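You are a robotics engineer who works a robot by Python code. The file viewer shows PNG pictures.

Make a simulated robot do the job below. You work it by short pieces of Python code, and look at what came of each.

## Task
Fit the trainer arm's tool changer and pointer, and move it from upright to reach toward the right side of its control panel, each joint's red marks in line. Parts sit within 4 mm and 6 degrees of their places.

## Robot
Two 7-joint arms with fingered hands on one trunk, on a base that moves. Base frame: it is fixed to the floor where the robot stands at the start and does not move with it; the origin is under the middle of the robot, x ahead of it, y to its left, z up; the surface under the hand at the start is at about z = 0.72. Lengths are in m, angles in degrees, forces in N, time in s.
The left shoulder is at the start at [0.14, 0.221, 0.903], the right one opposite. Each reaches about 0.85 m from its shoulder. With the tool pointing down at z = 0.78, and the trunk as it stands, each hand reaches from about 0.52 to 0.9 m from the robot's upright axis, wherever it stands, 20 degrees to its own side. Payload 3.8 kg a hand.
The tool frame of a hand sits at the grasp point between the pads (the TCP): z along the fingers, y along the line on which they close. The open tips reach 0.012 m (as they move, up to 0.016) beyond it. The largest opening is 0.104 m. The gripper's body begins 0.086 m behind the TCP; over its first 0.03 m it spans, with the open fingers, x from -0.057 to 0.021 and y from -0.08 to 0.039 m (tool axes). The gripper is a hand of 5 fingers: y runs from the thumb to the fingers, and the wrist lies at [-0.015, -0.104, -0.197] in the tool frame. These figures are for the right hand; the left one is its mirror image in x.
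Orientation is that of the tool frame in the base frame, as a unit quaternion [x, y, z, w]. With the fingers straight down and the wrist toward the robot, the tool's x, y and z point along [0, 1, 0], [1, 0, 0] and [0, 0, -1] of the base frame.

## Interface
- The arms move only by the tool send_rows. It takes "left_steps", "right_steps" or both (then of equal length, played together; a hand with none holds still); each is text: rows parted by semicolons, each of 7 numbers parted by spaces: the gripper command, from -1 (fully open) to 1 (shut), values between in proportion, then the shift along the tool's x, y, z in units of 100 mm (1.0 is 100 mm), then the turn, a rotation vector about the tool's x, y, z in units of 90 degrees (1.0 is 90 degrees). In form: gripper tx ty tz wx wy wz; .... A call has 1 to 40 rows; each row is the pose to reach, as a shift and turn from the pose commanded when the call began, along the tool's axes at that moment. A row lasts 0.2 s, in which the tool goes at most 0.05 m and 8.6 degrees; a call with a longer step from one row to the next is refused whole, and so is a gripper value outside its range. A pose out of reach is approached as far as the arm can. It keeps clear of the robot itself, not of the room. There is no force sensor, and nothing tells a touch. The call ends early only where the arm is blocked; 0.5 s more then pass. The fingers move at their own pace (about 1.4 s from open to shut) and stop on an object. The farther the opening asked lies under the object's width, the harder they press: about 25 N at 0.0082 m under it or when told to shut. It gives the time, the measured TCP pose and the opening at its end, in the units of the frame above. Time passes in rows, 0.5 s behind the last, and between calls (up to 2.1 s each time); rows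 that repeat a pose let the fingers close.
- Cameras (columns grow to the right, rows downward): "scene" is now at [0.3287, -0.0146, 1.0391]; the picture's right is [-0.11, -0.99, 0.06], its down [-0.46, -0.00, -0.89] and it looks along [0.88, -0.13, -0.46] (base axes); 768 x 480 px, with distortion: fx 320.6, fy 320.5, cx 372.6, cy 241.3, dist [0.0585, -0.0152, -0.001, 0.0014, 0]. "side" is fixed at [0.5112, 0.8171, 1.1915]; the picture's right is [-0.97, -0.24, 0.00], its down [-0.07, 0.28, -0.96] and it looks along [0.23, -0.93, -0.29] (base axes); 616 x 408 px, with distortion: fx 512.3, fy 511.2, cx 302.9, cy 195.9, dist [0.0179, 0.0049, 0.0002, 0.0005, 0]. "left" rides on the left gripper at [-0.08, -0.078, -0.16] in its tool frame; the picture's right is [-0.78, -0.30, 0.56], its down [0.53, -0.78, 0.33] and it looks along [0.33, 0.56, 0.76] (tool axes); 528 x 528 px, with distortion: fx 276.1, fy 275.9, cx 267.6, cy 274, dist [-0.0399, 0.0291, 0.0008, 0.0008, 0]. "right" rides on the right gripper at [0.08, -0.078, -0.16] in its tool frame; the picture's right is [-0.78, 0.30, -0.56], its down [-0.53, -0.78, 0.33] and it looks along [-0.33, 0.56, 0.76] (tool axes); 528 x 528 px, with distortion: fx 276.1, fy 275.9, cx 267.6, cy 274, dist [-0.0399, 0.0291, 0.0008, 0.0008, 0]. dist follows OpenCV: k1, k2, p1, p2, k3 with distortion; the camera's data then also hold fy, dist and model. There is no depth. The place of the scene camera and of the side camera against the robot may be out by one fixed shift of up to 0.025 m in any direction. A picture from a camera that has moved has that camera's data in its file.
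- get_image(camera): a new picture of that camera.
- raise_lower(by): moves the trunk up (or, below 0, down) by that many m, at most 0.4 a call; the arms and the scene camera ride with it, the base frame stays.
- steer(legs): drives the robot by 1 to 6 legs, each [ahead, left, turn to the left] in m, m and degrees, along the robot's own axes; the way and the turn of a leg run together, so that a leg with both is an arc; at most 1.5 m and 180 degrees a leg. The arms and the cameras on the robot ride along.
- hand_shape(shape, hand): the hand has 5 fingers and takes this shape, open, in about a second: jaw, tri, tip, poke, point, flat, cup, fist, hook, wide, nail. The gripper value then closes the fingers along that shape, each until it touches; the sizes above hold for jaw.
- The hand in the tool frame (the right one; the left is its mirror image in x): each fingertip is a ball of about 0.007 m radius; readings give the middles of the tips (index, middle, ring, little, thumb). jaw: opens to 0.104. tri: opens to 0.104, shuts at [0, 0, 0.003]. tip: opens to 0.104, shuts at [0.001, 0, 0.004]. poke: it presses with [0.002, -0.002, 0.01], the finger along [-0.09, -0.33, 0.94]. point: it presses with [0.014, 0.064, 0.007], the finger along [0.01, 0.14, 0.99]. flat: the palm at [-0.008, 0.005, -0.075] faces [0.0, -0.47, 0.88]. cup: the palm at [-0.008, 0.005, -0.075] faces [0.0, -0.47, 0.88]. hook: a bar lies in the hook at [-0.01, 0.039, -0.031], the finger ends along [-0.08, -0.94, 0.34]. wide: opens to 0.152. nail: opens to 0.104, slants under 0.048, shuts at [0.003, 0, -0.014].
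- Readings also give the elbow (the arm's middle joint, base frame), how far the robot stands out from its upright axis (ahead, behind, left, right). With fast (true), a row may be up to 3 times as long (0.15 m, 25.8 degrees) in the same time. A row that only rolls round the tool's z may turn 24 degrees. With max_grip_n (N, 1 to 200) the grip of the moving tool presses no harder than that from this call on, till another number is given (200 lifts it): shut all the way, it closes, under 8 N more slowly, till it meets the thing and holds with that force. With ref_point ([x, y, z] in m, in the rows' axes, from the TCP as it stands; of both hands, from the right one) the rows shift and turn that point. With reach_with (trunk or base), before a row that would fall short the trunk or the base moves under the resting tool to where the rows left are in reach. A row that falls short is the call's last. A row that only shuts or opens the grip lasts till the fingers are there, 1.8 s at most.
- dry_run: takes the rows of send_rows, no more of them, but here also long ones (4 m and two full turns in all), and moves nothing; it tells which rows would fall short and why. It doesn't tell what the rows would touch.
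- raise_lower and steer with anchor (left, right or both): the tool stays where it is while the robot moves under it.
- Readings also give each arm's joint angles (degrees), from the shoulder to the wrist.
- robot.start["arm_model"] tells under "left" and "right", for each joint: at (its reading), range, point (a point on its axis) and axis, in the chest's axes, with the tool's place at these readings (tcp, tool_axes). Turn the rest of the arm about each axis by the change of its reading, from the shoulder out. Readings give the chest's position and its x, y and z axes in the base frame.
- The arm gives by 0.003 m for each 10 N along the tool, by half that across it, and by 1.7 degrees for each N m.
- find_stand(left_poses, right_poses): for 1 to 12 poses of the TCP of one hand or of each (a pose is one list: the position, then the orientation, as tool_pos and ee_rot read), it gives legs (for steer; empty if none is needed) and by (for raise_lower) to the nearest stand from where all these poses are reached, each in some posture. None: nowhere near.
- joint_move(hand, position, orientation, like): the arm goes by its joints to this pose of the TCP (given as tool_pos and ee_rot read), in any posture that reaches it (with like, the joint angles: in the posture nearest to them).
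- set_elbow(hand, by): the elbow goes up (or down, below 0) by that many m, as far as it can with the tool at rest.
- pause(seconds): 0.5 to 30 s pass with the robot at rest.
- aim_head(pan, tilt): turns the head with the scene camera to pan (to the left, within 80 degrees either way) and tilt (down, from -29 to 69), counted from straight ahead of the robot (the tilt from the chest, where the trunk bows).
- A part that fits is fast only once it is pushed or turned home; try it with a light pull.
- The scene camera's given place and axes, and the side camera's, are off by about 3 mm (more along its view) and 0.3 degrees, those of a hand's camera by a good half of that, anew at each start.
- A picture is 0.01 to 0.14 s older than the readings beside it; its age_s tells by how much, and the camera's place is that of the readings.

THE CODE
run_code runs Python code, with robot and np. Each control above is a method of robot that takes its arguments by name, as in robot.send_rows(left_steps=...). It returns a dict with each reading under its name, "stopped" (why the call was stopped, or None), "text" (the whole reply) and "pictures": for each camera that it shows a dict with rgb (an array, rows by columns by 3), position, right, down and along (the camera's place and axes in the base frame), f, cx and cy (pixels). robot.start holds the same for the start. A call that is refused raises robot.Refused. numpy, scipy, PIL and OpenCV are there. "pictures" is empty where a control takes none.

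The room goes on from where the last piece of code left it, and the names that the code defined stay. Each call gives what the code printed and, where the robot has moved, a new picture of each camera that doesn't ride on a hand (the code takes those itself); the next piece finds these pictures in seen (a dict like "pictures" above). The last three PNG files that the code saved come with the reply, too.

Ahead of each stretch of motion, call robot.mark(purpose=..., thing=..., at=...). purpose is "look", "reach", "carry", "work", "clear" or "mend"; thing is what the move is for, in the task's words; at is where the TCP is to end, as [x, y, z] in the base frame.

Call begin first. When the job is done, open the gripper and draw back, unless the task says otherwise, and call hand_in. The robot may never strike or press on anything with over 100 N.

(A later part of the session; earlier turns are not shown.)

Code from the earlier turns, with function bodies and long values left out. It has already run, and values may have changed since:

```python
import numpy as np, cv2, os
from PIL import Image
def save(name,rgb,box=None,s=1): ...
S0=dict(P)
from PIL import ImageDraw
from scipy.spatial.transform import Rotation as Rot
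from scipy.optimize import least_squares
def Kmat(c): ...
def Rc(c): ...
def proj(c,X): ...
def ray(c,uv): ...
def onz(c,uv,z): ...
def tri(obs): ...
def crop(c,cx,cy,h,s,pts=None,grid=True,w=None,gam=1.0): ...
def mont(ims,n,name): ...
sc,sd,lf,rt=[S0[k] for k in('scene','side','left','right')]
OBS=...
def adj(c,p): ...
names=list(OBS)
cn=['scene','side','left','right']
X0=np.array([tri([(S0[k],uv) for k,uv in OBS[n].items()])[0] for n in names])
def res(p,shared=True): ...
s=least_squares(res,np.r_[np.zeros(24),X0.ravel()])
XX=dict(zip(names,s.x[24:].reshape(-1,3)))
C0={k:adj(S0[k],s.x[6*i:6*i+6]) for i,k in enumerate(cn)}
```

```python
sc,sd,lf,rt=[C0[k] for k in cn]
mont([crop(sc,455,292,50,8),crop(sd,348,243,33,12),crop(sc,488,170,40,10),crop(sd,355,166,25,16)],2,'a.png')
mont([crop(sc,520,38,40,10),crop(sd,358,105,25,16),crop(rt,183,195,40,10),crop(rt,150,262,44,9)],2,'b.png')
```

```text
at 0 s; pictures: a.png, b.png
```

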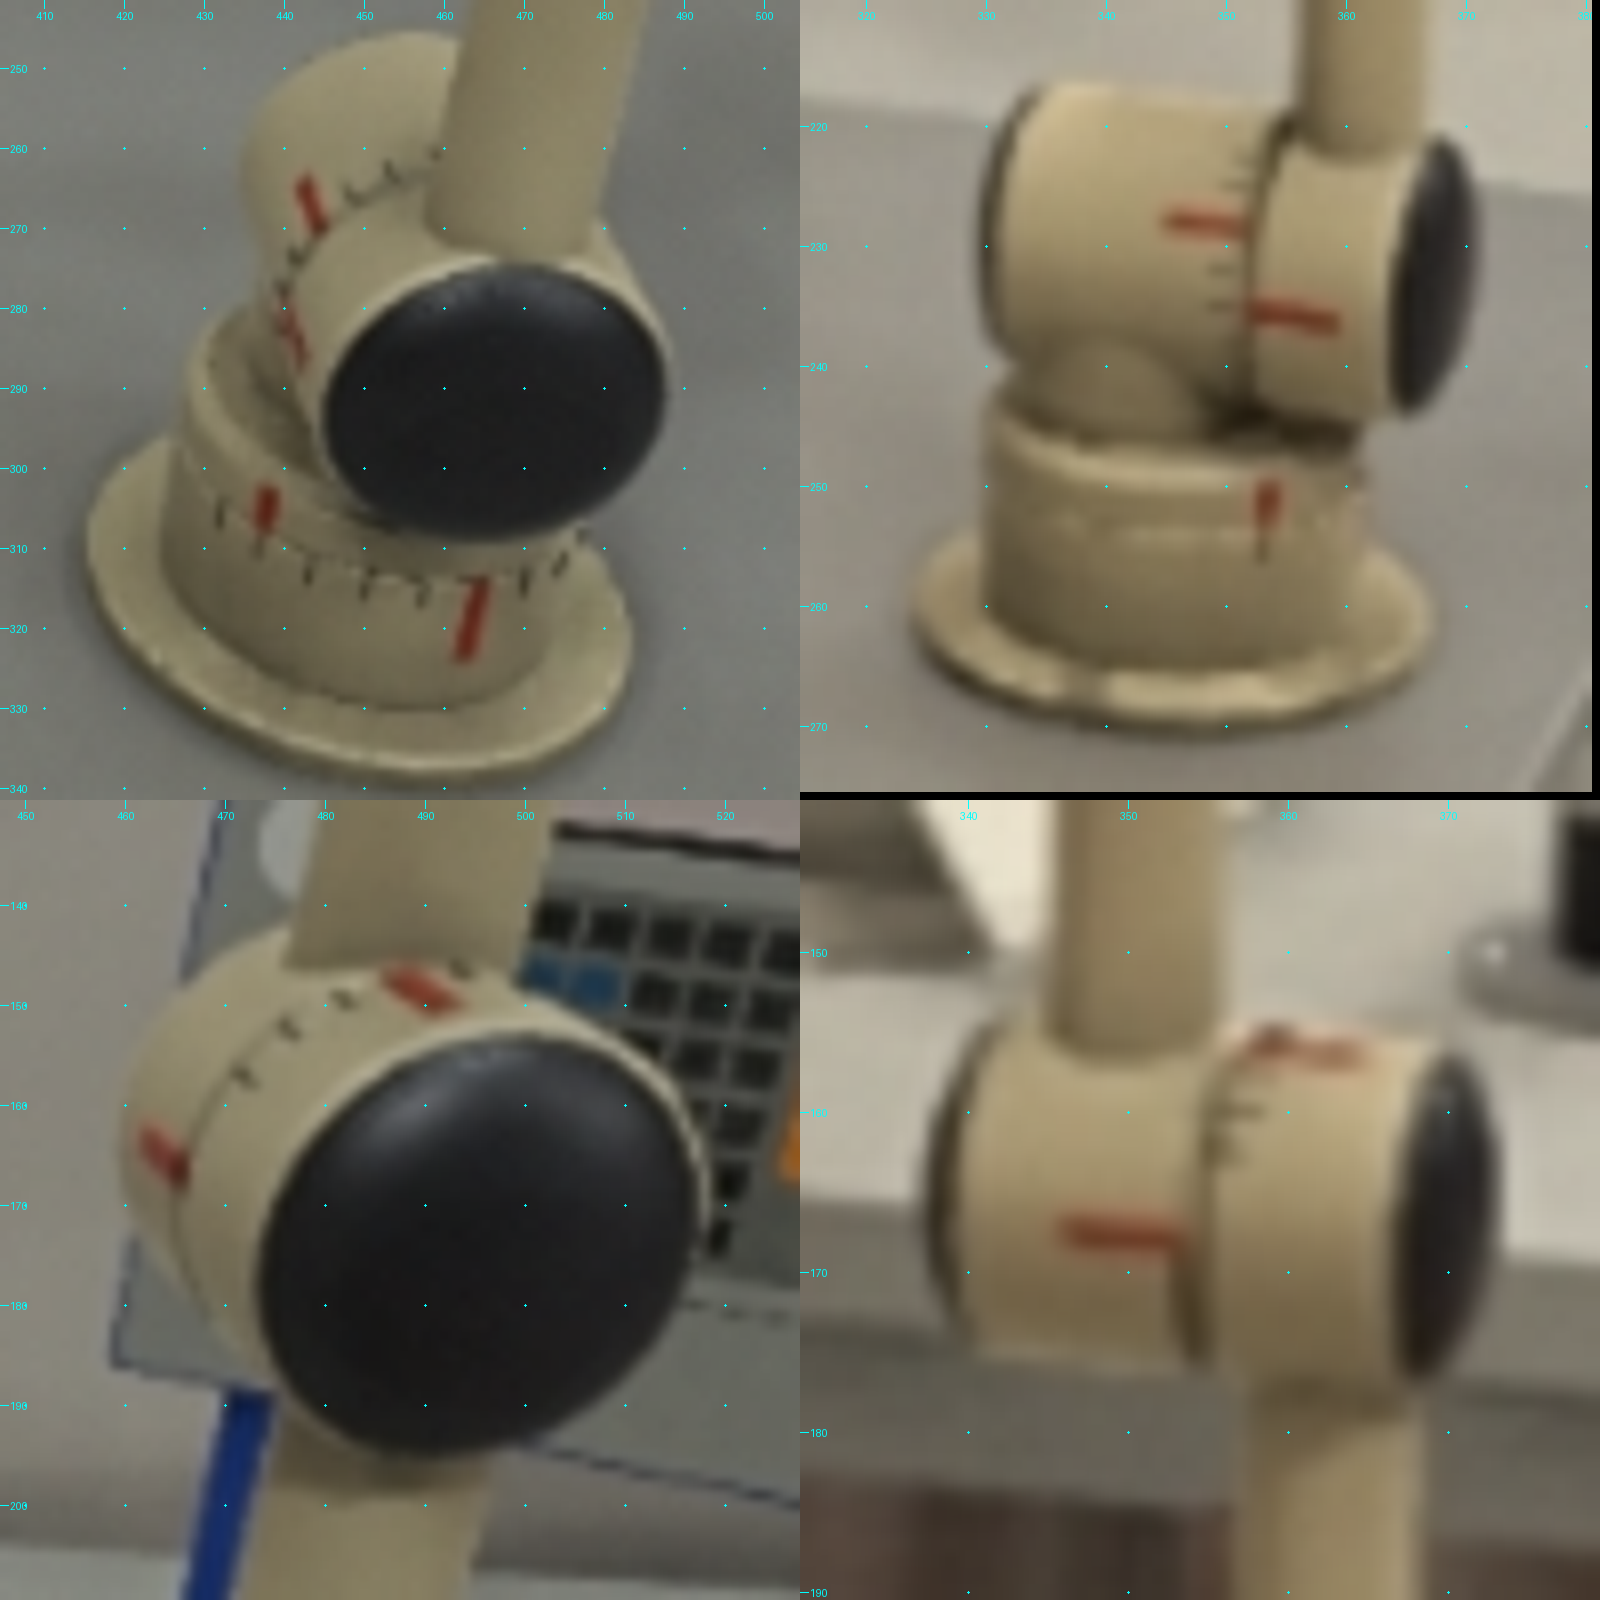

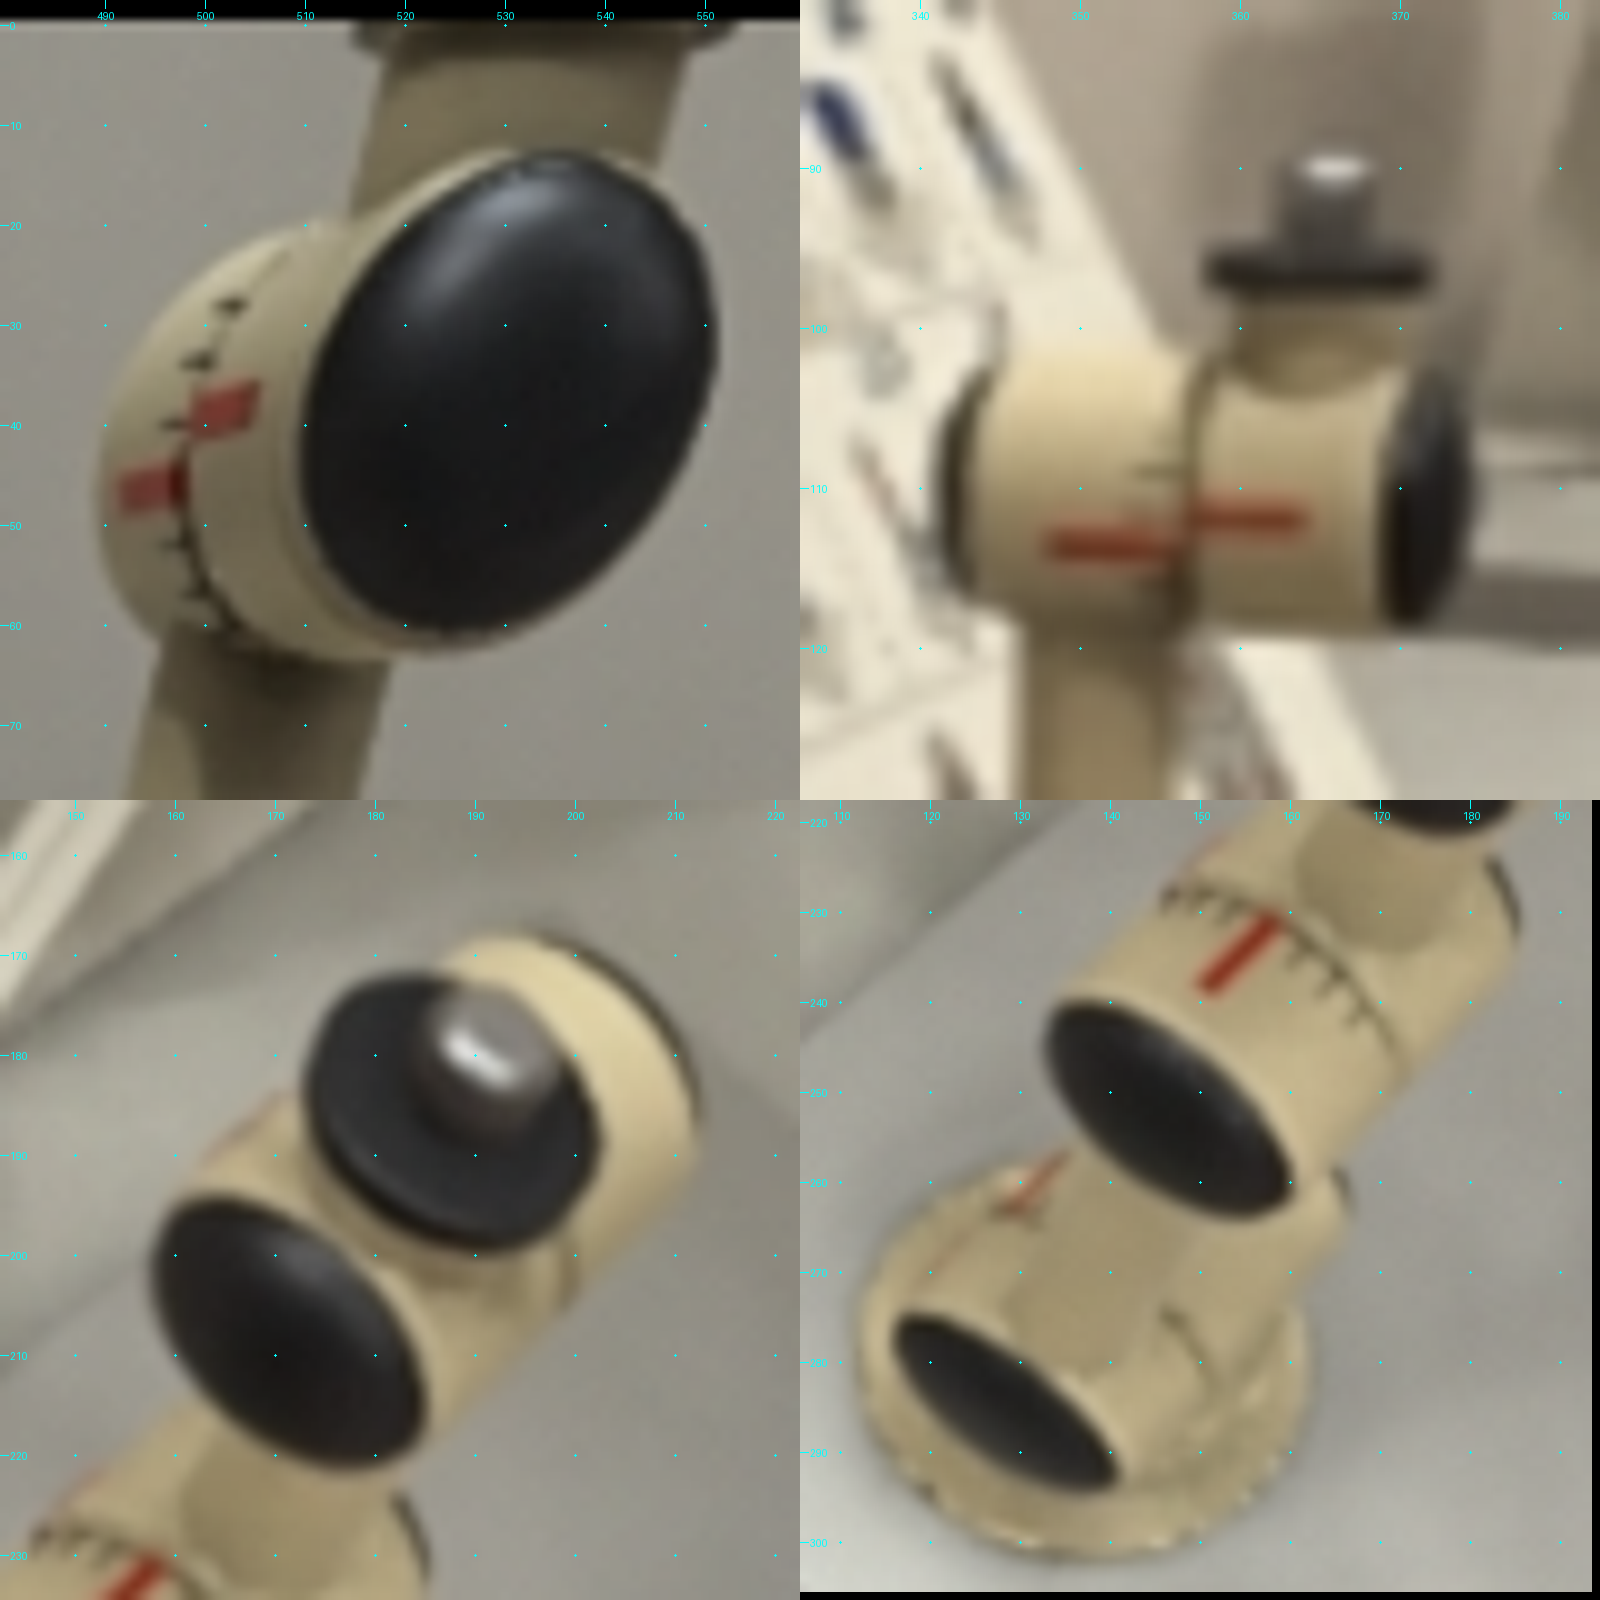

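```python
from scipy import ndimage as ndi
def blob(c,seed,thr,h=35,s=6,fn=None):
    rgb=c['rgb'].astype(np.float32); H,W=rgb.shape[:2]
    x0=max(int(seed[0]-h),0);y0=max(int(seed[1]-h),0)
    sub=rgb[y0:int(seed[1]+h),x0:int(seed[0]+h)]
    g=sub[...,0] if fn is None else fn(sub)
    g=cv2.resize(g,None,fx=s,fy=s,interpolation=cv2.INTER_CUBIC)
    lab,n=ndi.label(g<thr); l=lab[int((seed[1]-y0+.5)*s),int((seed[0]-x0+.5)*s)]
    assert l>0
    m=(lab==l).astype(np.uint8)
    ct=max(cv2.findContours(m,cv2.RETR_EXTERNAL,cv2.CHAIN_APPROX_NONE)[0],key=len)[:,0,:]
    return (ct+.5)/s-.5+[x0,y0]
caps={('sh','scene'):blob(sc,(466,293),75),('sh','side'):blob(sd,(367,233),100),('sh','right'):blob(rt,(128,285),100),
('el','scene'):blob(sc,(495,175),80),('el','side'):blob(sd,(369,167),95),('el','right'):blob(rt,(146,252),100),
('wr','scene'):blob(sc,(530,40),75),('wr','side'):blob(sd,(371,113),85),('wr','right'):blob(rt,(170,210),100)}
mont([crop(C0[k[1]],*v.mean(0),32,8,pts=v[::4]) for k,v in caps.items()],3,'a.png')
```

```text
at 0 s; pictures: a.png
```

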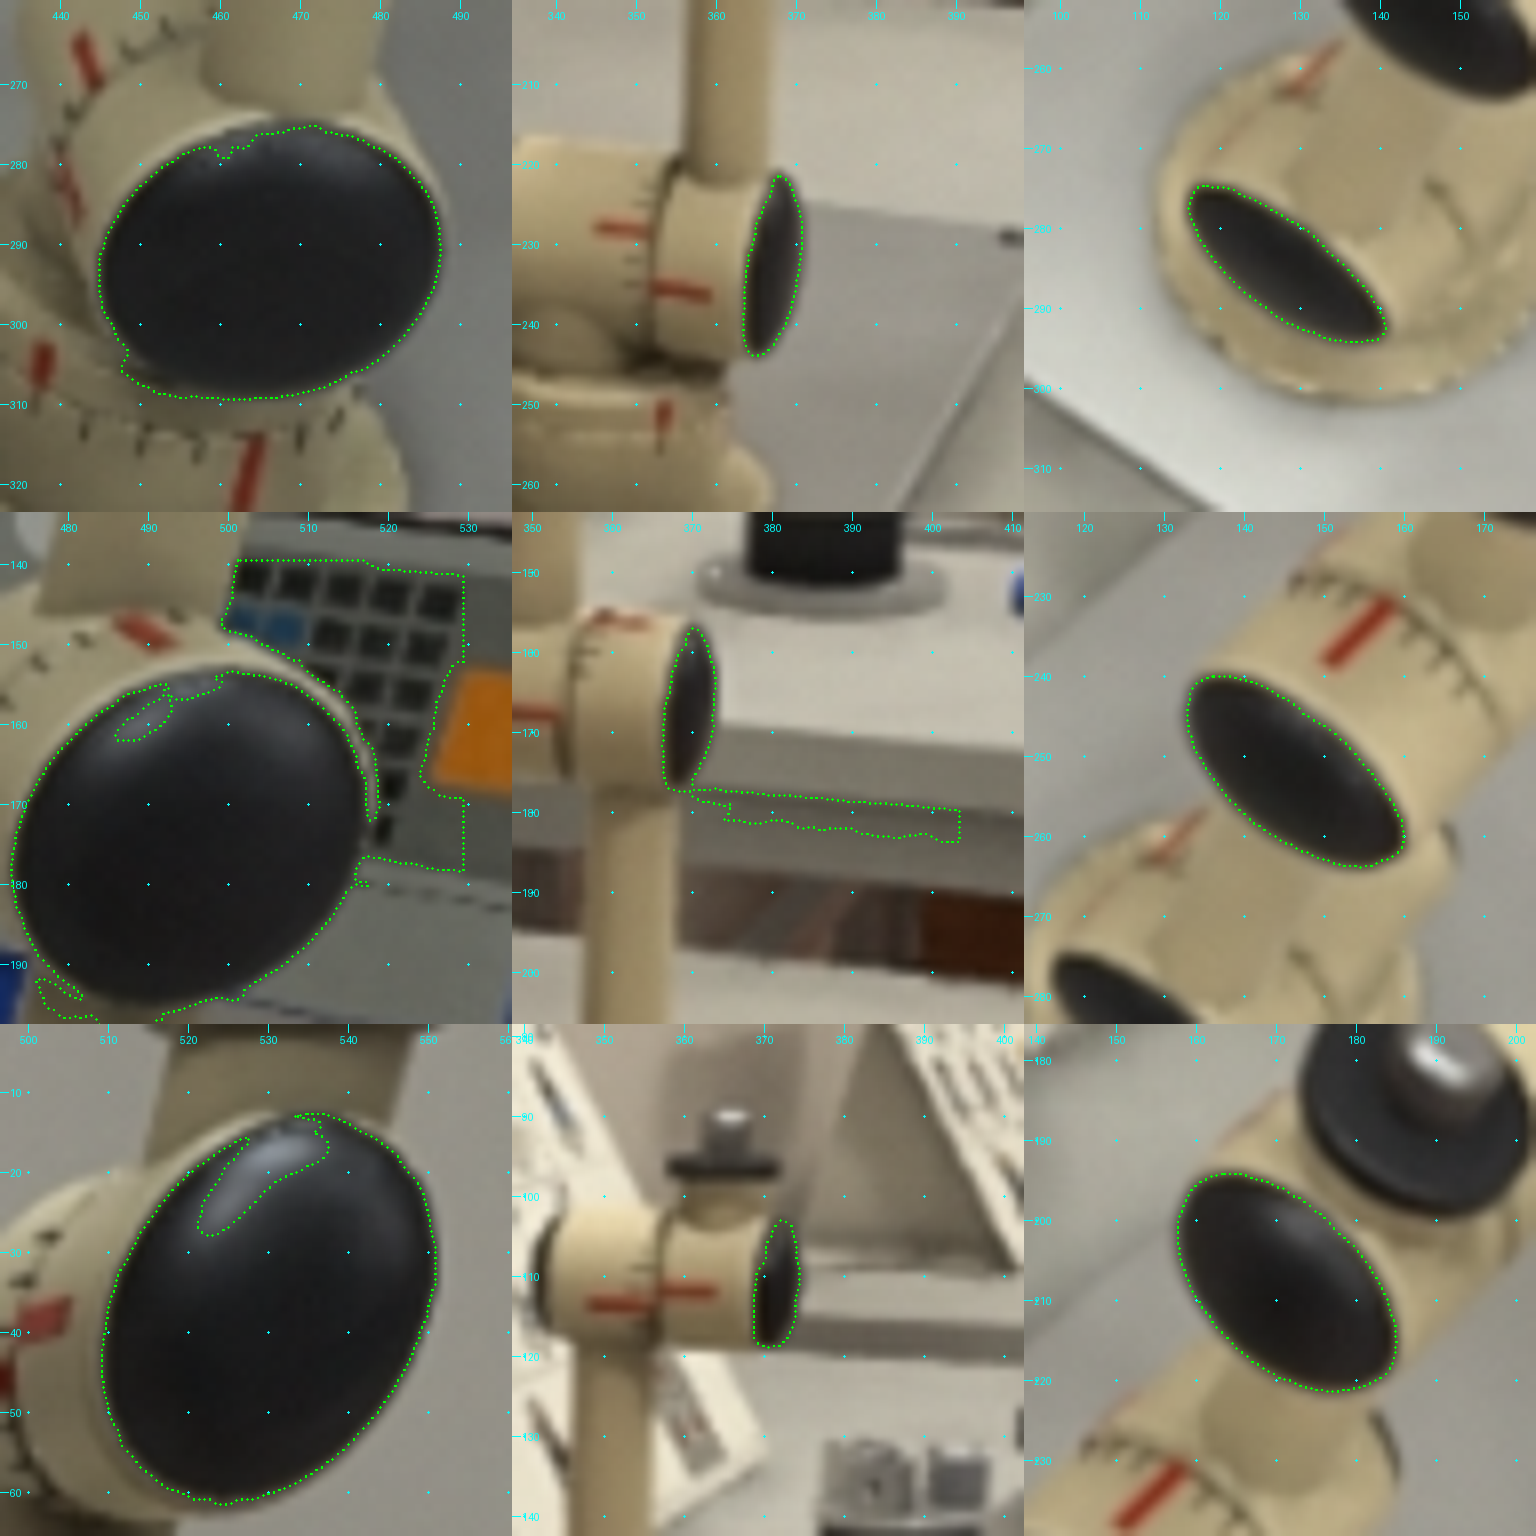

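```python
from scipy.spatial import ConvexHull
def hulld(P2,pts):
    h=ConvexHull(P2); return (pts@h.equations[:,:2].T+h.equations[:,2]).max(1)
def basis(a):
    a=np.array(a,float);a/=np.linalg.norm(a); u=np.cross(a,[0,0,1.]) if abs(a[2])<.9 else np.cross(a,[1.,0,0]); u/=np.linalg.norm(u); return a,u,np.cross(a,u)
def circ(c,a,R,n=72):
    a,u,v=basis(a); t=np.linspace(0,2*np.pi,n,endpoint=False); return np.array(c)+R*(np.outer(np.cos(t),u)+np.outer(np.sin(t),v))
def dome(c,a,R,h):
    a=np.array(a); return np.vstack([circ(c+a*h*np.sin(p),a,R*np.cos(p)) for p in np.linspace(0,1.5,10)])
def cyl(c,a,R,l0,l1):
    a=np.array(a,float); return np.vstack([circ(c+a*l0,a,R),circ(c+a*l1,a,R)])
def hv(d): return np.array([np.cos(np.radians(d)),np.sin(np.radians(d)),0])
CAP={}
for j,z in(('sh',.81),('el',.94),('wr',1.06)):
    def r(p): 
        D=dome(p[:3],-hv(p[3]),p[4],p[5])
        return np.concatenate([hulld(proj(C0[k],D),caps[j,k][::6]) for k in('scene','side','right')])
    c0=tri([(C0[k],np.median(caps[j,k],0)) for k in('side','right')])[0]
    s=least_squares(r,np.r_[c0,-7.4,.022,.005],loss='soft_l1',f_scale=.3,x_scale=[.001]*3+[1,.001,.001])
    s=least_squares(r,s.x,loss='cauchy',f_scale=.3,x_scale=[.001]*3+[1,.001,.001])
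    CAP[j]=s.x; print(j,s.x,np.median(abs(s.fun)))
bp={'scene':[(415.3,309),(417,302),(421,298),(418,318),(425,326),(435,332.5),(447,337),(459,338.7),(470,337),(479,332),(483.4,322),(481.5,315)],
'side':[(323.6,260.5),(326,256),(327,265.3),(335,269),(347,270.8),(357,269.3),(364,266),(367.3,261),(365,256.7)],
'right':[(111.5,279),(114,269),(120,262.5),(113.5,289),(120,296.5),(128,300.3),(137,301.4),(147,299.8),(156,294),(161.5,285),(161.5,277)]}
def r(p): return np.concatenate([hulld(proj(C0[k],cyl(np.array([p[0],p[1],.7317]),[0,0,1],p[2],0,p[3])),np.array(v)) for k,v in bp.items()])
s=least_squares(r,[.67,-.19,.04,.004],x_scale=.001); print('base',s.x,abs(s.fun).max()); BASE=s.x
fp={'right':[(172.7,184),(174.5,177),(179,172.7),(184,171.6),(175,191),(181,197),(191,200),(198,197.5),(202.5,189),(201.5,184)],'side':[(357.6,96.3),(372.2,96.7),(365,98),(360,97.9),(370,98)],'scene':[(514.7,0.5),(553,-0.3),(517.5,3.2)]}
def r(p): return np.concatenate([hulld(proj(C0[k],cyl(np.array(p[:3]),[0,0,1],p[3],-p[4],0)),np.array(v)) for k,v in fp.items()])
s=least_squares(r,[.64,-.185,1.083,.015,.003],x_scale=.001); print('flange',s.x,s.fun)
B=np.array([BASE[0],BASE[1],0]); A0=hv(-7.4); F0=hv(-97.4)
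def loc(X): return np.array([(X-B)@A0,(X-B)@F0,X[2]])
for j in CAP: print(j,loc(CAP[j][:3]))
print('flange',loc(s.x[:3]),loc(XX['flg']))
MK={'b_mov':dict(scene=(437.6,305.3),side=(353.5,251.3)),'s_fix':dict(scene=(443.4,267),side=(348.2,228.2),right=(132.3,260)),
's_mov':dict(scene=(441.3,284),side=(355.7,236)),'e_fix':dict(scene=(489.7,148.3),side=(361,156),right=(154.7,234.6)),
'e_mov':dict(scene=(463.8,165),side=(349.6,167.7)),'w_fix':dict(scene=(494.8,46.3),side=(351.9,113.6)),'w_mov':dict(scene=(502,38.5),side=(360.5,112))}
for n,o in MK.items():
    X,e=tri([(C0[k],uv) for k,uv in o.items()]); print(n,loc(X),e)
```

```text
sh [ 0.6274 -0.1839  0.8047 -7.5506  0.0243  0.005 ] 0.15080385052479528
el [  0.6218  -0.1834   0.9496 -35.459    0.0178   0.0656] 3.0439557635078387
wr [ 0.6284 -0.1848  1.0545 -7.2597  0.0156  0.0056] 0.20067376371054024
base [ 0.6726 -0.1899  0.0453  0.0058] 1.5371340847042632
flange [ 0.6406 -0.1861  1.0849  0.0138  0.0047] [-0.1724  0.1977  0.1058  0.2972 -0.0027  0.0995 -0.1405 -0.367  -0.2741 -0.2284  0.4996 -0.3007 -0.5777 -0.3858 -0.4489 -0.4841  0.6302  0.5522]
sh [-0.0456 -0.0002  0.8047]
el [-0.0512  0.      0.9496]
wr [-0.0445  0.0006  1.0545]
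flange [-0.0322  0.0003  1.0849] [-0.0328 -0.0004  1.0956]
b_mov [-0.0254 -0.0245  0.7687] [array([ 0. , -0.2]), array([0. , 0.1])]
s_fix [-0.0115 -0.0222  0.8173] [array([0. , 0.1]), array([-0.2, -0.1]), array([-0.2,  0.2])]
s_mov [-0.0293 -0.026   0.8038] [array([-0.,  0.]), array([-0., -0.])]
e_fix [-0.0295 -0.0052  0.9664] [array([-0.3, -0.1]), array([0.1, 0. ]), array([0.2, 0. ])]
e_mov [-0.0112 -0.0214  0.9446] [array([-0.,  0.]), array([-0., -0.])]
w_fix [-0.011  -0.0151  1.0506] [array([ 0. , -0.1]), array([-0.,  0.])]
w_mov [-0.0282 -0.0158  1.0548] [array([-0.1,  0.2]), array([ 0. , -0.1])]
at 0 s; pictures: none, as the robot has not moved
```

```python
TL,TR,BR=XX['shTL'],XX['shTR'],XX['shBR']
def rect(c,u0,u1,v0,v1,W=1400):
    ex=TR-TL; ey=BR-TR; H=int(W*(v1-v0)*np.linalg.norm(ey)/((u1-u0)*np.linalg.norm(ex)))
    U,V=np.meshgrid(np.linspace(u0,u1,W),np.linspace(v0,v1,H))
    p=proj(c,TL+U.reshape(-1,1)*ex+V.reshape(-1,1)*ey).astype(np.float32)
    return cv2.remap(c['rgb'],p[:,0].reshape(H,W),p[:,1].reshape(H,W),cv2.INTER_CUBIC)
save('a.png',rect(sd,0,1,0,1,1500))
save('b.png',np.vstack([rect(sd,0,.52,.52,1,1100),rect(sc,0,.52,.52,1,1100)]))
```

```text
at 0 s; pictures: a.png, b.png
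```

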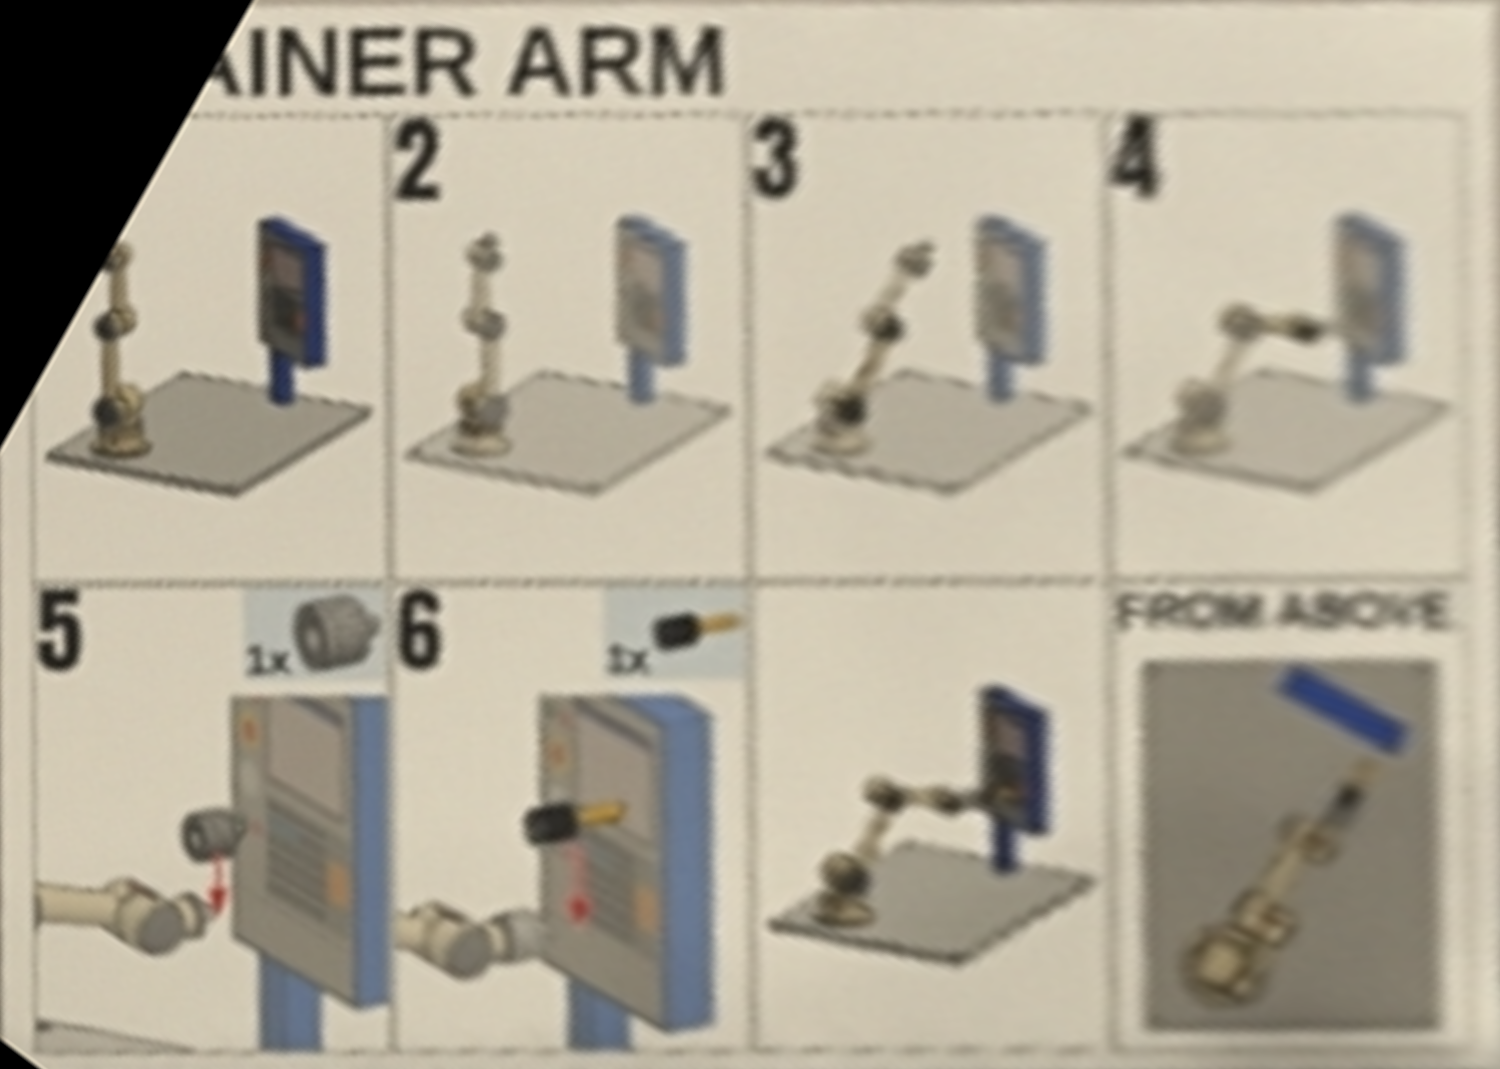

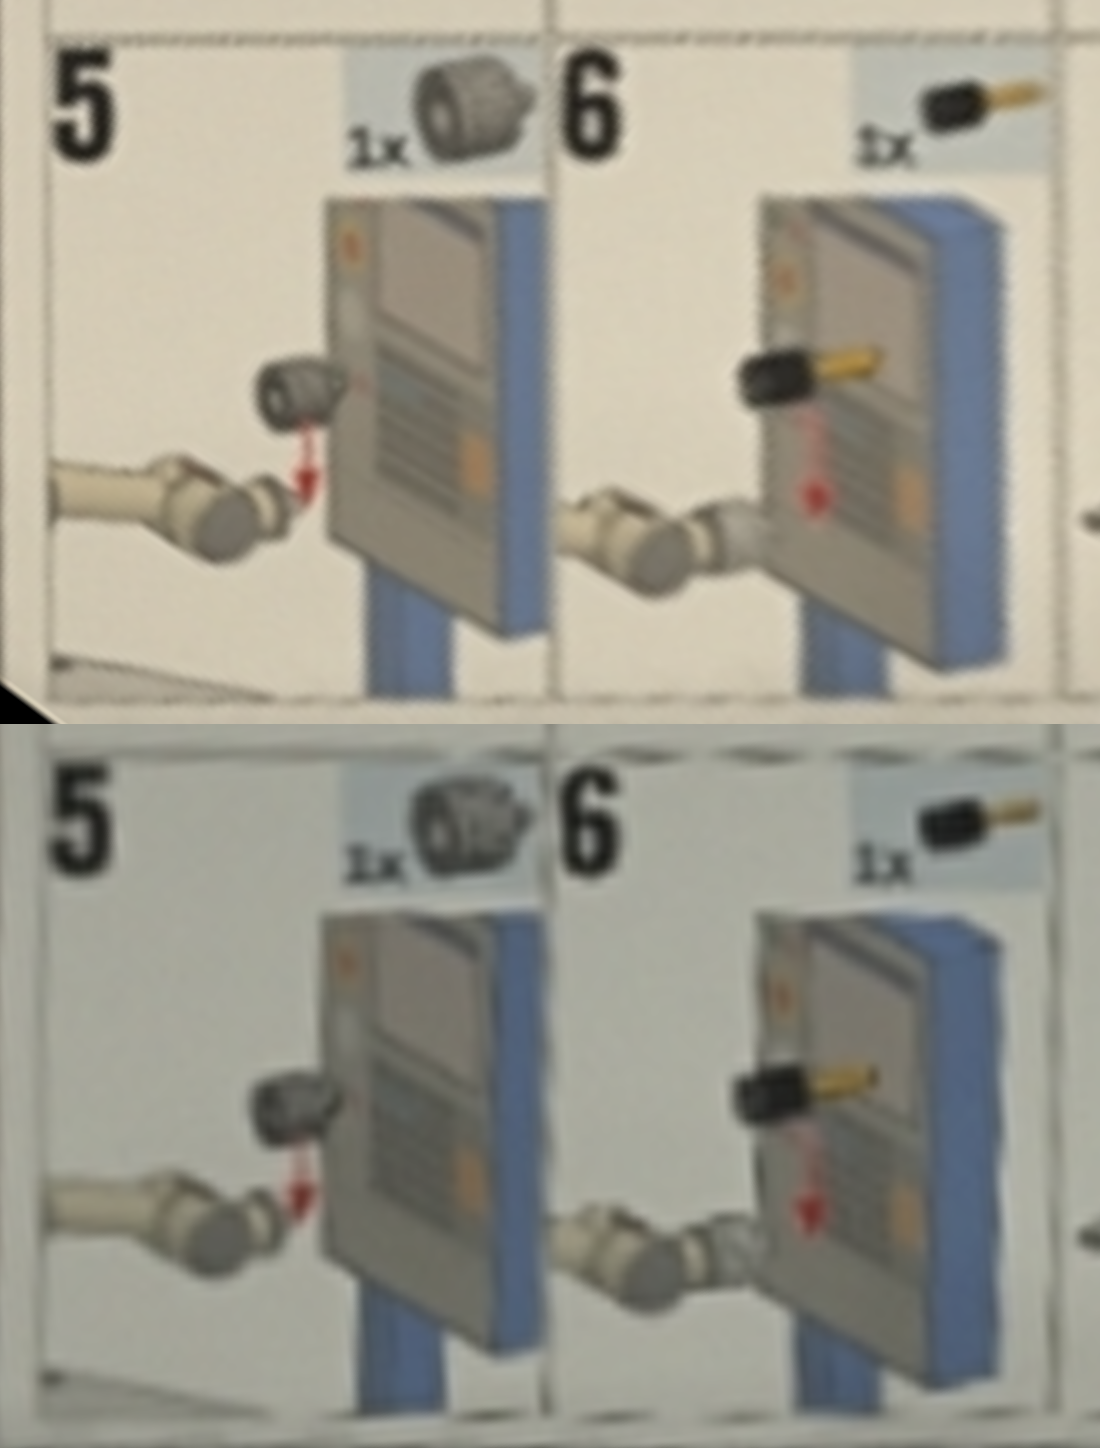

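```python
cb=blob(sc,(265,345),65,h=25); cb2=blob(sd,(340,322),100,h=20); cb3=blob(lf,(424,299),110,h=20)
def r(p):
    c=np.array([p[0],p[1],p[4]])
    return np.concatenate([np.maximum(hulld(proj(k,cyl(c,[0,0,1],p[2],0,p[3])),b[::4]),-.6) for k,b in((sc,cb),(sd,cb2),(lf,cb3))])
s=least_squares(r,[.64,.0506,.011,.025,.72],x_scale=.001,loss='soft_l1',f_scale=.3); print('ptr body',s.x); PT=s.x
cp={'scene':[(313.3,262),(331.3,262),(313.4,267),(331.2,267),(322.5,273.2),(316,271.7),(328.5,271.6),(315,255.8),(329,256)],
'side':[(244.6,290),(261.2,290),(245,296),(261.3,296),(253,300.5),(248,299.6),(258,299.6),(247,285),(258.5,284.5)],
'left':[(408.4,216.5),(400,224.2),(405.5,222),(395,222),(391.8,215),(398,207.8),(405,209.8)],
'right':[(90.3,178),(91,183),(99.5,189),(105,187),(107.3,181),(95,171),(104,174)]}
def r(p):
    c=np.array([p[0],p[1],p[4]])
    return np.concatenate([hulld(proj(C0[k],cyl(c,[0,0,1],p[2],0,p[3])),np.array(v)) for k,v in cp.items()])
s=least_squares(r,[.818,-.013,.014,.022,.72],x_scale=.001); print('chg',s.x,abs(s.fun).max()); CH=s.x
def Rdown(psi): 
    y=hv(psi); z=np.array([0,0,-1.]); return np.c_[np.cross(y,z),y,z]
def pose(p,R): return list(map(float,p))+list(map(float,Rot.from_matrix(R).as_quat()))
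for psi in(-15,-30,-45):
    print(psi,robot.find_stand(left_poses=[pose([.818,-.013,.735],Rdown(psi)),pose([.64,.05,.738],Rdown(psi)),pose([.64,-.186,1.10],Rdown(psi)),pose([.64,-.186,1.165],Rdown(psi))])['text'])
```

```text
ptr body [0.6402 0.0511 0.0115 0.0249 0.7192]
chg [ 0.8187 -0.0132  0.0151  0.0195  0.72  ] 0.8660354128555863
-15 legs: [[0.15, -0.15, 0.0]]
by: 0.1
-30 legs: [[0.225, -0.075, 0.0]]
by: 0.1
-45 legs: [[0.225, -0.075, 0.0]]
by: 0.1
at 0 s; pictures: scene, side
```

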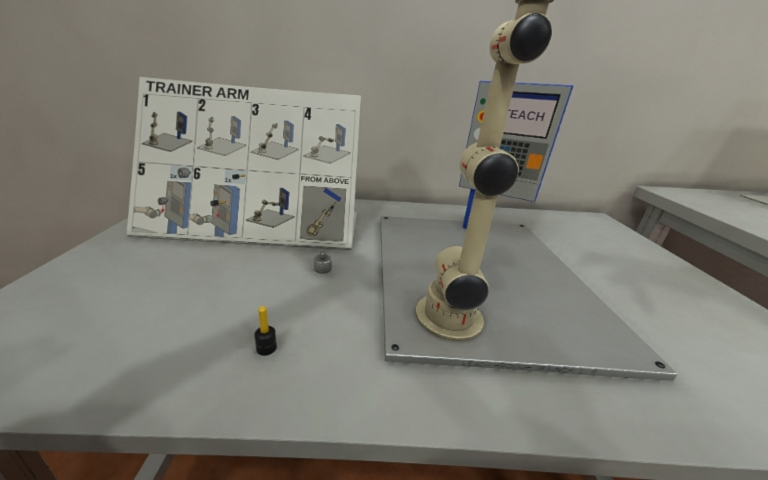

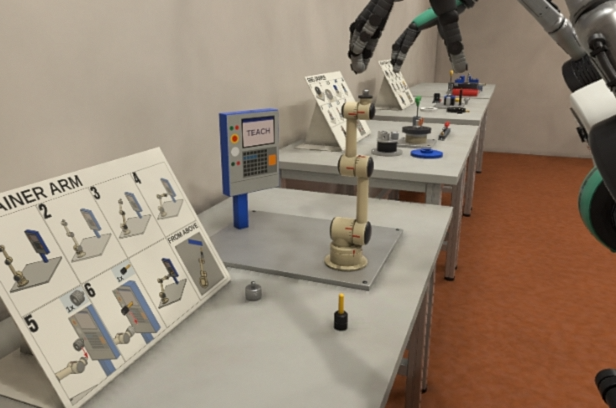

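```python
AM=robot.start['arm_model']
def rodr(a,t):
    K=np.array([[0,-a[2],a[1]],[a[2],0,-a[0]],[-a[1],a[0],0]]); return np.eye(3)+np.sin(t)*K+(1-np.cos(t))*K@K
ARM={}
for h in('left','right'):
    m=AM[h]; ax=np.array(m['axis']); ax/=np.linalg.norm(ax,axis=1)[:,None]
    T=np.array(m['tool_axes']).T; u,_,vt=np.linalg.svd(T)
    ARM[h]=dict(at=np.array(m['at']),rng=np.array(m['range']),pt=np.array(m['point']),ax=ax,tcp=np.array(m['tcp']),T=u@vt)
def fk(h,q,ch):
    m=ARM[h]; R=ch[1].copy(); t=ch[0].copy(); pts=[];axs=[]
    for i in range(7):
        pts.append(R@m['pt'][i]+t); axs.append(R@m['ax'][i])
        Ri=rodr(m['ax'][i],np.radians(q[i]-m['at'][i])); t=t+R@(m['pt'][i]-Ri@m['pt'][i]); R=R@Ri
    return R@m['tcp']+t,R@m['T'],np.array(pts),np.array(axs)
def chest(r): return (np.array(r['chest position'],float),np.array(r['chest axes'],float).T)
def ik(h,p,Rt,ch,q0,mar=0,it=80):
    q=np.array(q0,float); lo=ARM[h]['rng'][:,0]+mar; hi=ARM[h]['rng'][:,1]-mar; q=np.clip(q,lo,hi)
    for k in range(it):
        x,R,pts,axs=fk(h,q,ch); e=np.r_[p-x,.2*Rot.from_matrix(Rt@R.T).as_rotvec()]
        if np.linalg.norm(e)<2e-4: break
        J=np.vstack([np.cross(axs,x-pts).T,.2*axs.T])
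        for _ in range(3):
            dq=J.T@np.linalg.solve(J@J.T+4e-4*np.eye(6),e)
            bad=((q<=lo)&(dq<0))|((q>=hi)&(dq>0))
            if not bad.any(): break
            J=J.copy(); J[:,bad]=0
        dq=np.degrees(dq); dq*=min(1,20/(abs(dq).max()+1e-9)); q=np.clip(q+dq,lo,hi)
    return q,np.linalg.norm(e)
rng=np.random.default_rng(0)
def ikall(h,p,Rt,ch,n=12,mar=3):
    out=[];best=9
    for k in range(n):
        q0=ARM[h]['at'] if k==0 else rng.uniform(ARM[h]['rng'][:,0],ARM[h]['rng'][:,1])
        q,e=ik(h,np.array(p),Rt,ch,q0,mar); best=min(best,e)
        if e<1e-3: out.append(q)
    return out,best
ch0=chest(robot.start)
print(fk('left',robot.start['left_joint angles'],ch0)[:3])
for nm,p in(('chg',[.818,-.013,.735]),('ptr',[.64,.05,.738]),('fl',[.64,-.186,1.10]),('fl2',[.64,-.186,1.165])):
    for psi in(0,-30,-60,-90):
        o,b=ikall('left',p,Rdown(psi),ch0,6); print(nm,psi,round(b,3),np.round(o[0]) if o else '')
```

```text
(array([0.5453, 0.1589, 1.1565]), array([[-0.0007,  1.    , -0.0005],
       [ 1.    ,  0.0007, -0.0009],
       [-0.0009, -0.0005, -1.    ]]), array([[0.1403, 0.1516, 0.9027],
       [0.1403, 0.2206, 0.9027],
       [0.1954, 0.2642, 0.9551],
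       [0.3263, 0.3419, 1.0948],
       [0.3743, 0.3033, 1.1847],
       [0.4409, 0.174 , 1.3538],
       [0.474 , 0.174 , 1.3099]]))
chg 0 0.0 [120.  -5. -88.  30.  66. -63.  40.]
chg -30 0.0 [118.  -3. -78.  24.  81. -58.  -3.]
chg -60 0.024 
chg -90 0.057 
ptr 0 0.0 [122.  35. -90. 105.  59. -80.  73.]
ptr -30 0.0 [115.  41. -82. 104.  69. -66.  36.]
ptr -60 0.0 [110.  40. -75.  94.  90. -64.  -8.]
ptr -90 0.0 [108.  32. -70.  78. 105. -77. -47.]
fl 0 0.044 
fl -30 0.038 
fl -60 0.039 
fl -90 0.069 
fl2 0 0.069 
fl2 -30 0.057 
fl2 -60 0.071 
fl2 -90 0.095
at 0 s; pictures: none, as the robot has not moved
```

```python
def shifted(ch,dx,dy,dz=0,yaw=0):
    R=rodr([0,0,1],np.radians(yaw)); return (R@ch[0]+[dx,dy,dz],R@ch[1])
def margin(h,q): return np.min(np.minimum(q-ARM[h]['rng'][:,0],ARM[h]['rng'][:,1]-q))
import time
t=time.time()
for dx,dy in((0,-.15),(0,-.25),(.05,-.15),(.05,-.22),(.1,-.15)):
    ch=shifted(ch0,dx,dy); print(dx,dy)
    for nm,p in(('chg',[.818,-.013,.735]),('ptr',[.64,.05,.738]),('fl',[.64,-.186,1.10]),('fl2',[.64,-.186,1.165])):
        s_=nm
        for psi in(0,-20,-40):
            o,b=ikall('left',p,Rdown(psi),ch,2,mar=1); s_+=f'  | {psi} {b:.3f} {np.round(o[0]).astype(int) if o else ""}'
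        print(s_)
print(time.time()-t)
for p in ([.64,-.186,1.10],[.64,-.186,1.165]):
  for psi in (0,-20,-40):
    print(p,psi,robot.find_stand(left_poses=[pose(p,Rdown(psi))])['text'].replace('\n',' '))
```

```text
0 -0.15
chg  | 0 0.000 [118  22 -85  55  66 -64  37]  | -20 0.000 [116  23 -80  51  78 -60   8]  | -40 0.000 [115  18 -74  36  91 -63 -26]
ptr  | 0 0.000 [117  59 -84 112  62 -73  56]  | -20 0.000 [113  62 -79 109  73 -64  30]  | -40 0.000 [109  62 -75 103  88 -62   0]
fl  | 0 0.000 [ 158   -5  -76   36   80 -100   40]  | -20 0.000 [155   0 -71  40  86 -96  24]  | -40 0.000 [153   0 -66  35  92 -94   3]
fl2  | 0 0.024   | -20 0.019   | -40 0.024 
0 -0.25
chg  | 0 0.000 [117  33 -83  56  70 -62  27]  | -20 0.000 [115  32 -77  49  83 -60  -4]  | -40 0.000 [116  23 -72  29  96 -67 -39]
ptr  | 0 0.000 [115  72 -82 109  68 -67  41]  | -20 0.000 [112  73 -78 104  82 -60  13]  | -40 0.000 [109  71 -74  96  98 -62 -17]
fl  | 0 0.000 [ 155   14  -74   56   81 -103   40]  | -20 0.000 [152  17 -69  56  87 -99  22]  | -40 0.000 [149  16 -65  49  94 -98   2]
fl2  | 0 0.000 [ 165   -5  -75   16   79 -104   21]  | -20 0.000 [ 163   -3  -70   14   85 -101    3]  | -40 0.008 
0.05 -0.15
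chg  | 0 0.000 [118  32 -86  75  63 -68  47]  | -20 0.000 [115  34 -81  72  74 -62  20]  | -40 0.000 [113  32 -76  64  88 -62 -11]
ptr  | 0 0.000 [117  66 -84 124  61 -76  60]  | -20 0.000 [113  70 -79 121  72 -65  34]  | -40 0.000 [108  70 -74 115  87 -61   5]
fl  | 0 0.000 [ 158    3  -74   55   83 -105   51]  | -20 0.000 [154   8 -69  58  88 -99  35]  | -40 0.000 [151   9 -65  56  94 -96  16]
fl2  | 0 0.000 [ 169  -17  -74   11   81 -106   29]  | -20 0.000 [ 164   -7  -69   26   87 -102   20]  | -40 0.000 [ 164   -8  -64   18   93 -101   -1]
0.05 -0.22
chg  | 0 0.000 [117  41 -84  77  66 -66  40]  | -20 0.000 [114  42 -79  72  78 -61  11]  | -40 0.000 [112  39 -74  62  92 -64 -20]
ptr  | 0 0.000 [115  77 -82 122  66 -70  49]  | -20 0.000 [111  79 -78 118  79 -61  22]  | -40 0.000 [108  78 -74 111  95 -60  -8]
fl  | 0 0.000 [ 156   16  -73   66   84 -107   50]  | -20 0.000 [ 152   19  -68   67   89 -101   33]  | -40 0.000 [149  20 -64  64  96 -98  13]
fl2  | 0 0.000 [ 164    5  -73   42   83 -109   38]  | -20 0.000 [ 161    8  -68   44   88 -105   22]  | -40 0.000 [ 159    8  -63   38   95 -104    3]
0.1 -0.15
chg  | 0 0.000 [118  40 -86  91  61 -71  54]  | -20 0.000 [115  43 -81  88  71 -63  28]  | -40 0.000 [112  42 -76  82  85 -62  -2]
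ptr  | 0 0.000 [117  72 -83 134  62 -78  64]  | -20 0.000 [112  77 -78 132  72 -66  38]  | -40 0.000 [108  78 -74 126  87 -60   9]
fl  | 0 0.000 [ 159    8  -72   67   87 -109   60]  | -20 0.000 [ 155   12  -67   71   90 -103   43]  | -40 0.000 [151  14 -63  69  96 -98  25]
fl2  | 0 0.000 [ 167   -2  -71   44   86 -111   47]  | -20 0.000 [ 163    3  -66   48   90 -106   33]  | -40 0.000 [ 160    4  -62   47   96 -103   15]
2.327296733856201
[0.64, -0.186, 1.1] 0 legs: [[0.15, -0.15, 0.0]] by: 0.1
[0.64, -0.186, 1.1] -20 legs: [[0.15, -0.075, 0.0]] by: 0.1
[0.64, -0.186, 1.1] -40 legs: [[0.15, -0.075, 0.0]] by: 0.1
[0.64, -0.186, 1.165] 0 legs: [[0.15, -0.15, 0.0]] by: 0.2
[0.64, -0.186, 1.165] -20 legs: [[0.15, -0.15, 0.0]] by: 0.1
[0.64, -0.186, 1.165] -40 legs: [[0.15, -0.075, 0.0]] by: 0.2
at 0 s; pictures: scene, side
```

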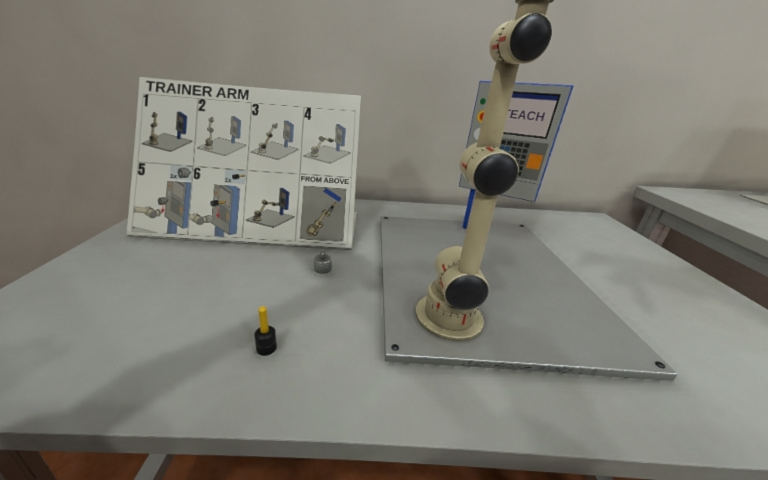

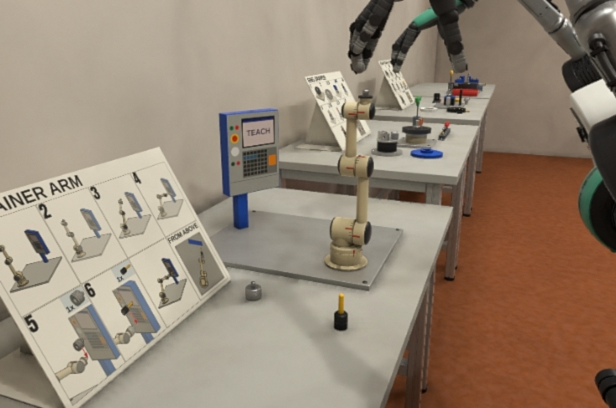

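```python
def cur(r,h): return np.array(r[h+'_tool_pos'],float),Rot.from_quat(r[h+'_ee_rot']).as_matrix()
def rows(p0,R0,poses):
    out=[]
    for g,p,R in poses:
        t=R0.T@(np.array(p)-p0)/.1; w=Rot.from_matrix(R0.T@R).as_rotvec()/(np.pi/2)
        out.append(' '.join(f'{v:.5f}' for v in [g,*t,*w]))
    return '; '.join(out)
p0,R0=cur(robot.start,'left')
for sh in([.05,-.2,0],[.08,-.2,0],[.05,-.25,0]):
    sh=np.array(sh)
    W=[(0,np.array(p)-sh,Rdown(psi)) for p,psi in(([.818,-.013,.8],-15),([.818,-.013,.735],-15),([.76,-.03,1.0],-15),([.66,-.12,1.13],-15),([.64,-.186,1.13],-15),([.64,-.186,1.10],-15),([.64,-.186,1.15],-15),([.64,0,1.1],-15),([.64,.05,.738],-15),([.64,0,1.1],-15),([.64,-.186,1.16],-15),([.64,-.186,1.195],-15))]
    print(sh,robot.dry_run(left_steps=rows(p0,R0,W))['text'])
```

```text
[ 0.05 -0.2   0.  ] left hand would fall short: row 12 (row 12: joint 1 at its end (1 is at the shoulder); short by 0.003 m and 0.0 degrees; the last pose is in reach with the trunk moved by 0.1 m; with reach_with the robot looks for a place from which the rows are in reach)
left fingertips at the last pose, as now bent (base frame): [[0.643, -0.007, 1.193], [0.649, 0.009, 1.192], [0.654, 0.025, 1.196], [0.655, 0.041, 1.215], [0.532, 0.029, 1.194]]
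[ 0.08 -0.2   0.  ] every row is in reach
left fingertips at the last pose, as now bent (base frame): [[0.613, -0.007, 1.193], [0.619, 0.009, 1.192], [0.624, 0.025, 1.196], [0.625, 0.041, 1.215], [0.502, 0.029, 1.194]]
[ 0.05 -0.25  0.  ] every row is in reach
left fingertips at the last pose, as now bent (base frame): [[0.643, 0.043, 1.193], [0.649, 0.059, 1.192], [0.654, 0.075, 1.196], [0.655, 0.091, 1.215], [0.532, 0.079, 1.194]]
at 0 s; pictures: scene, side
```

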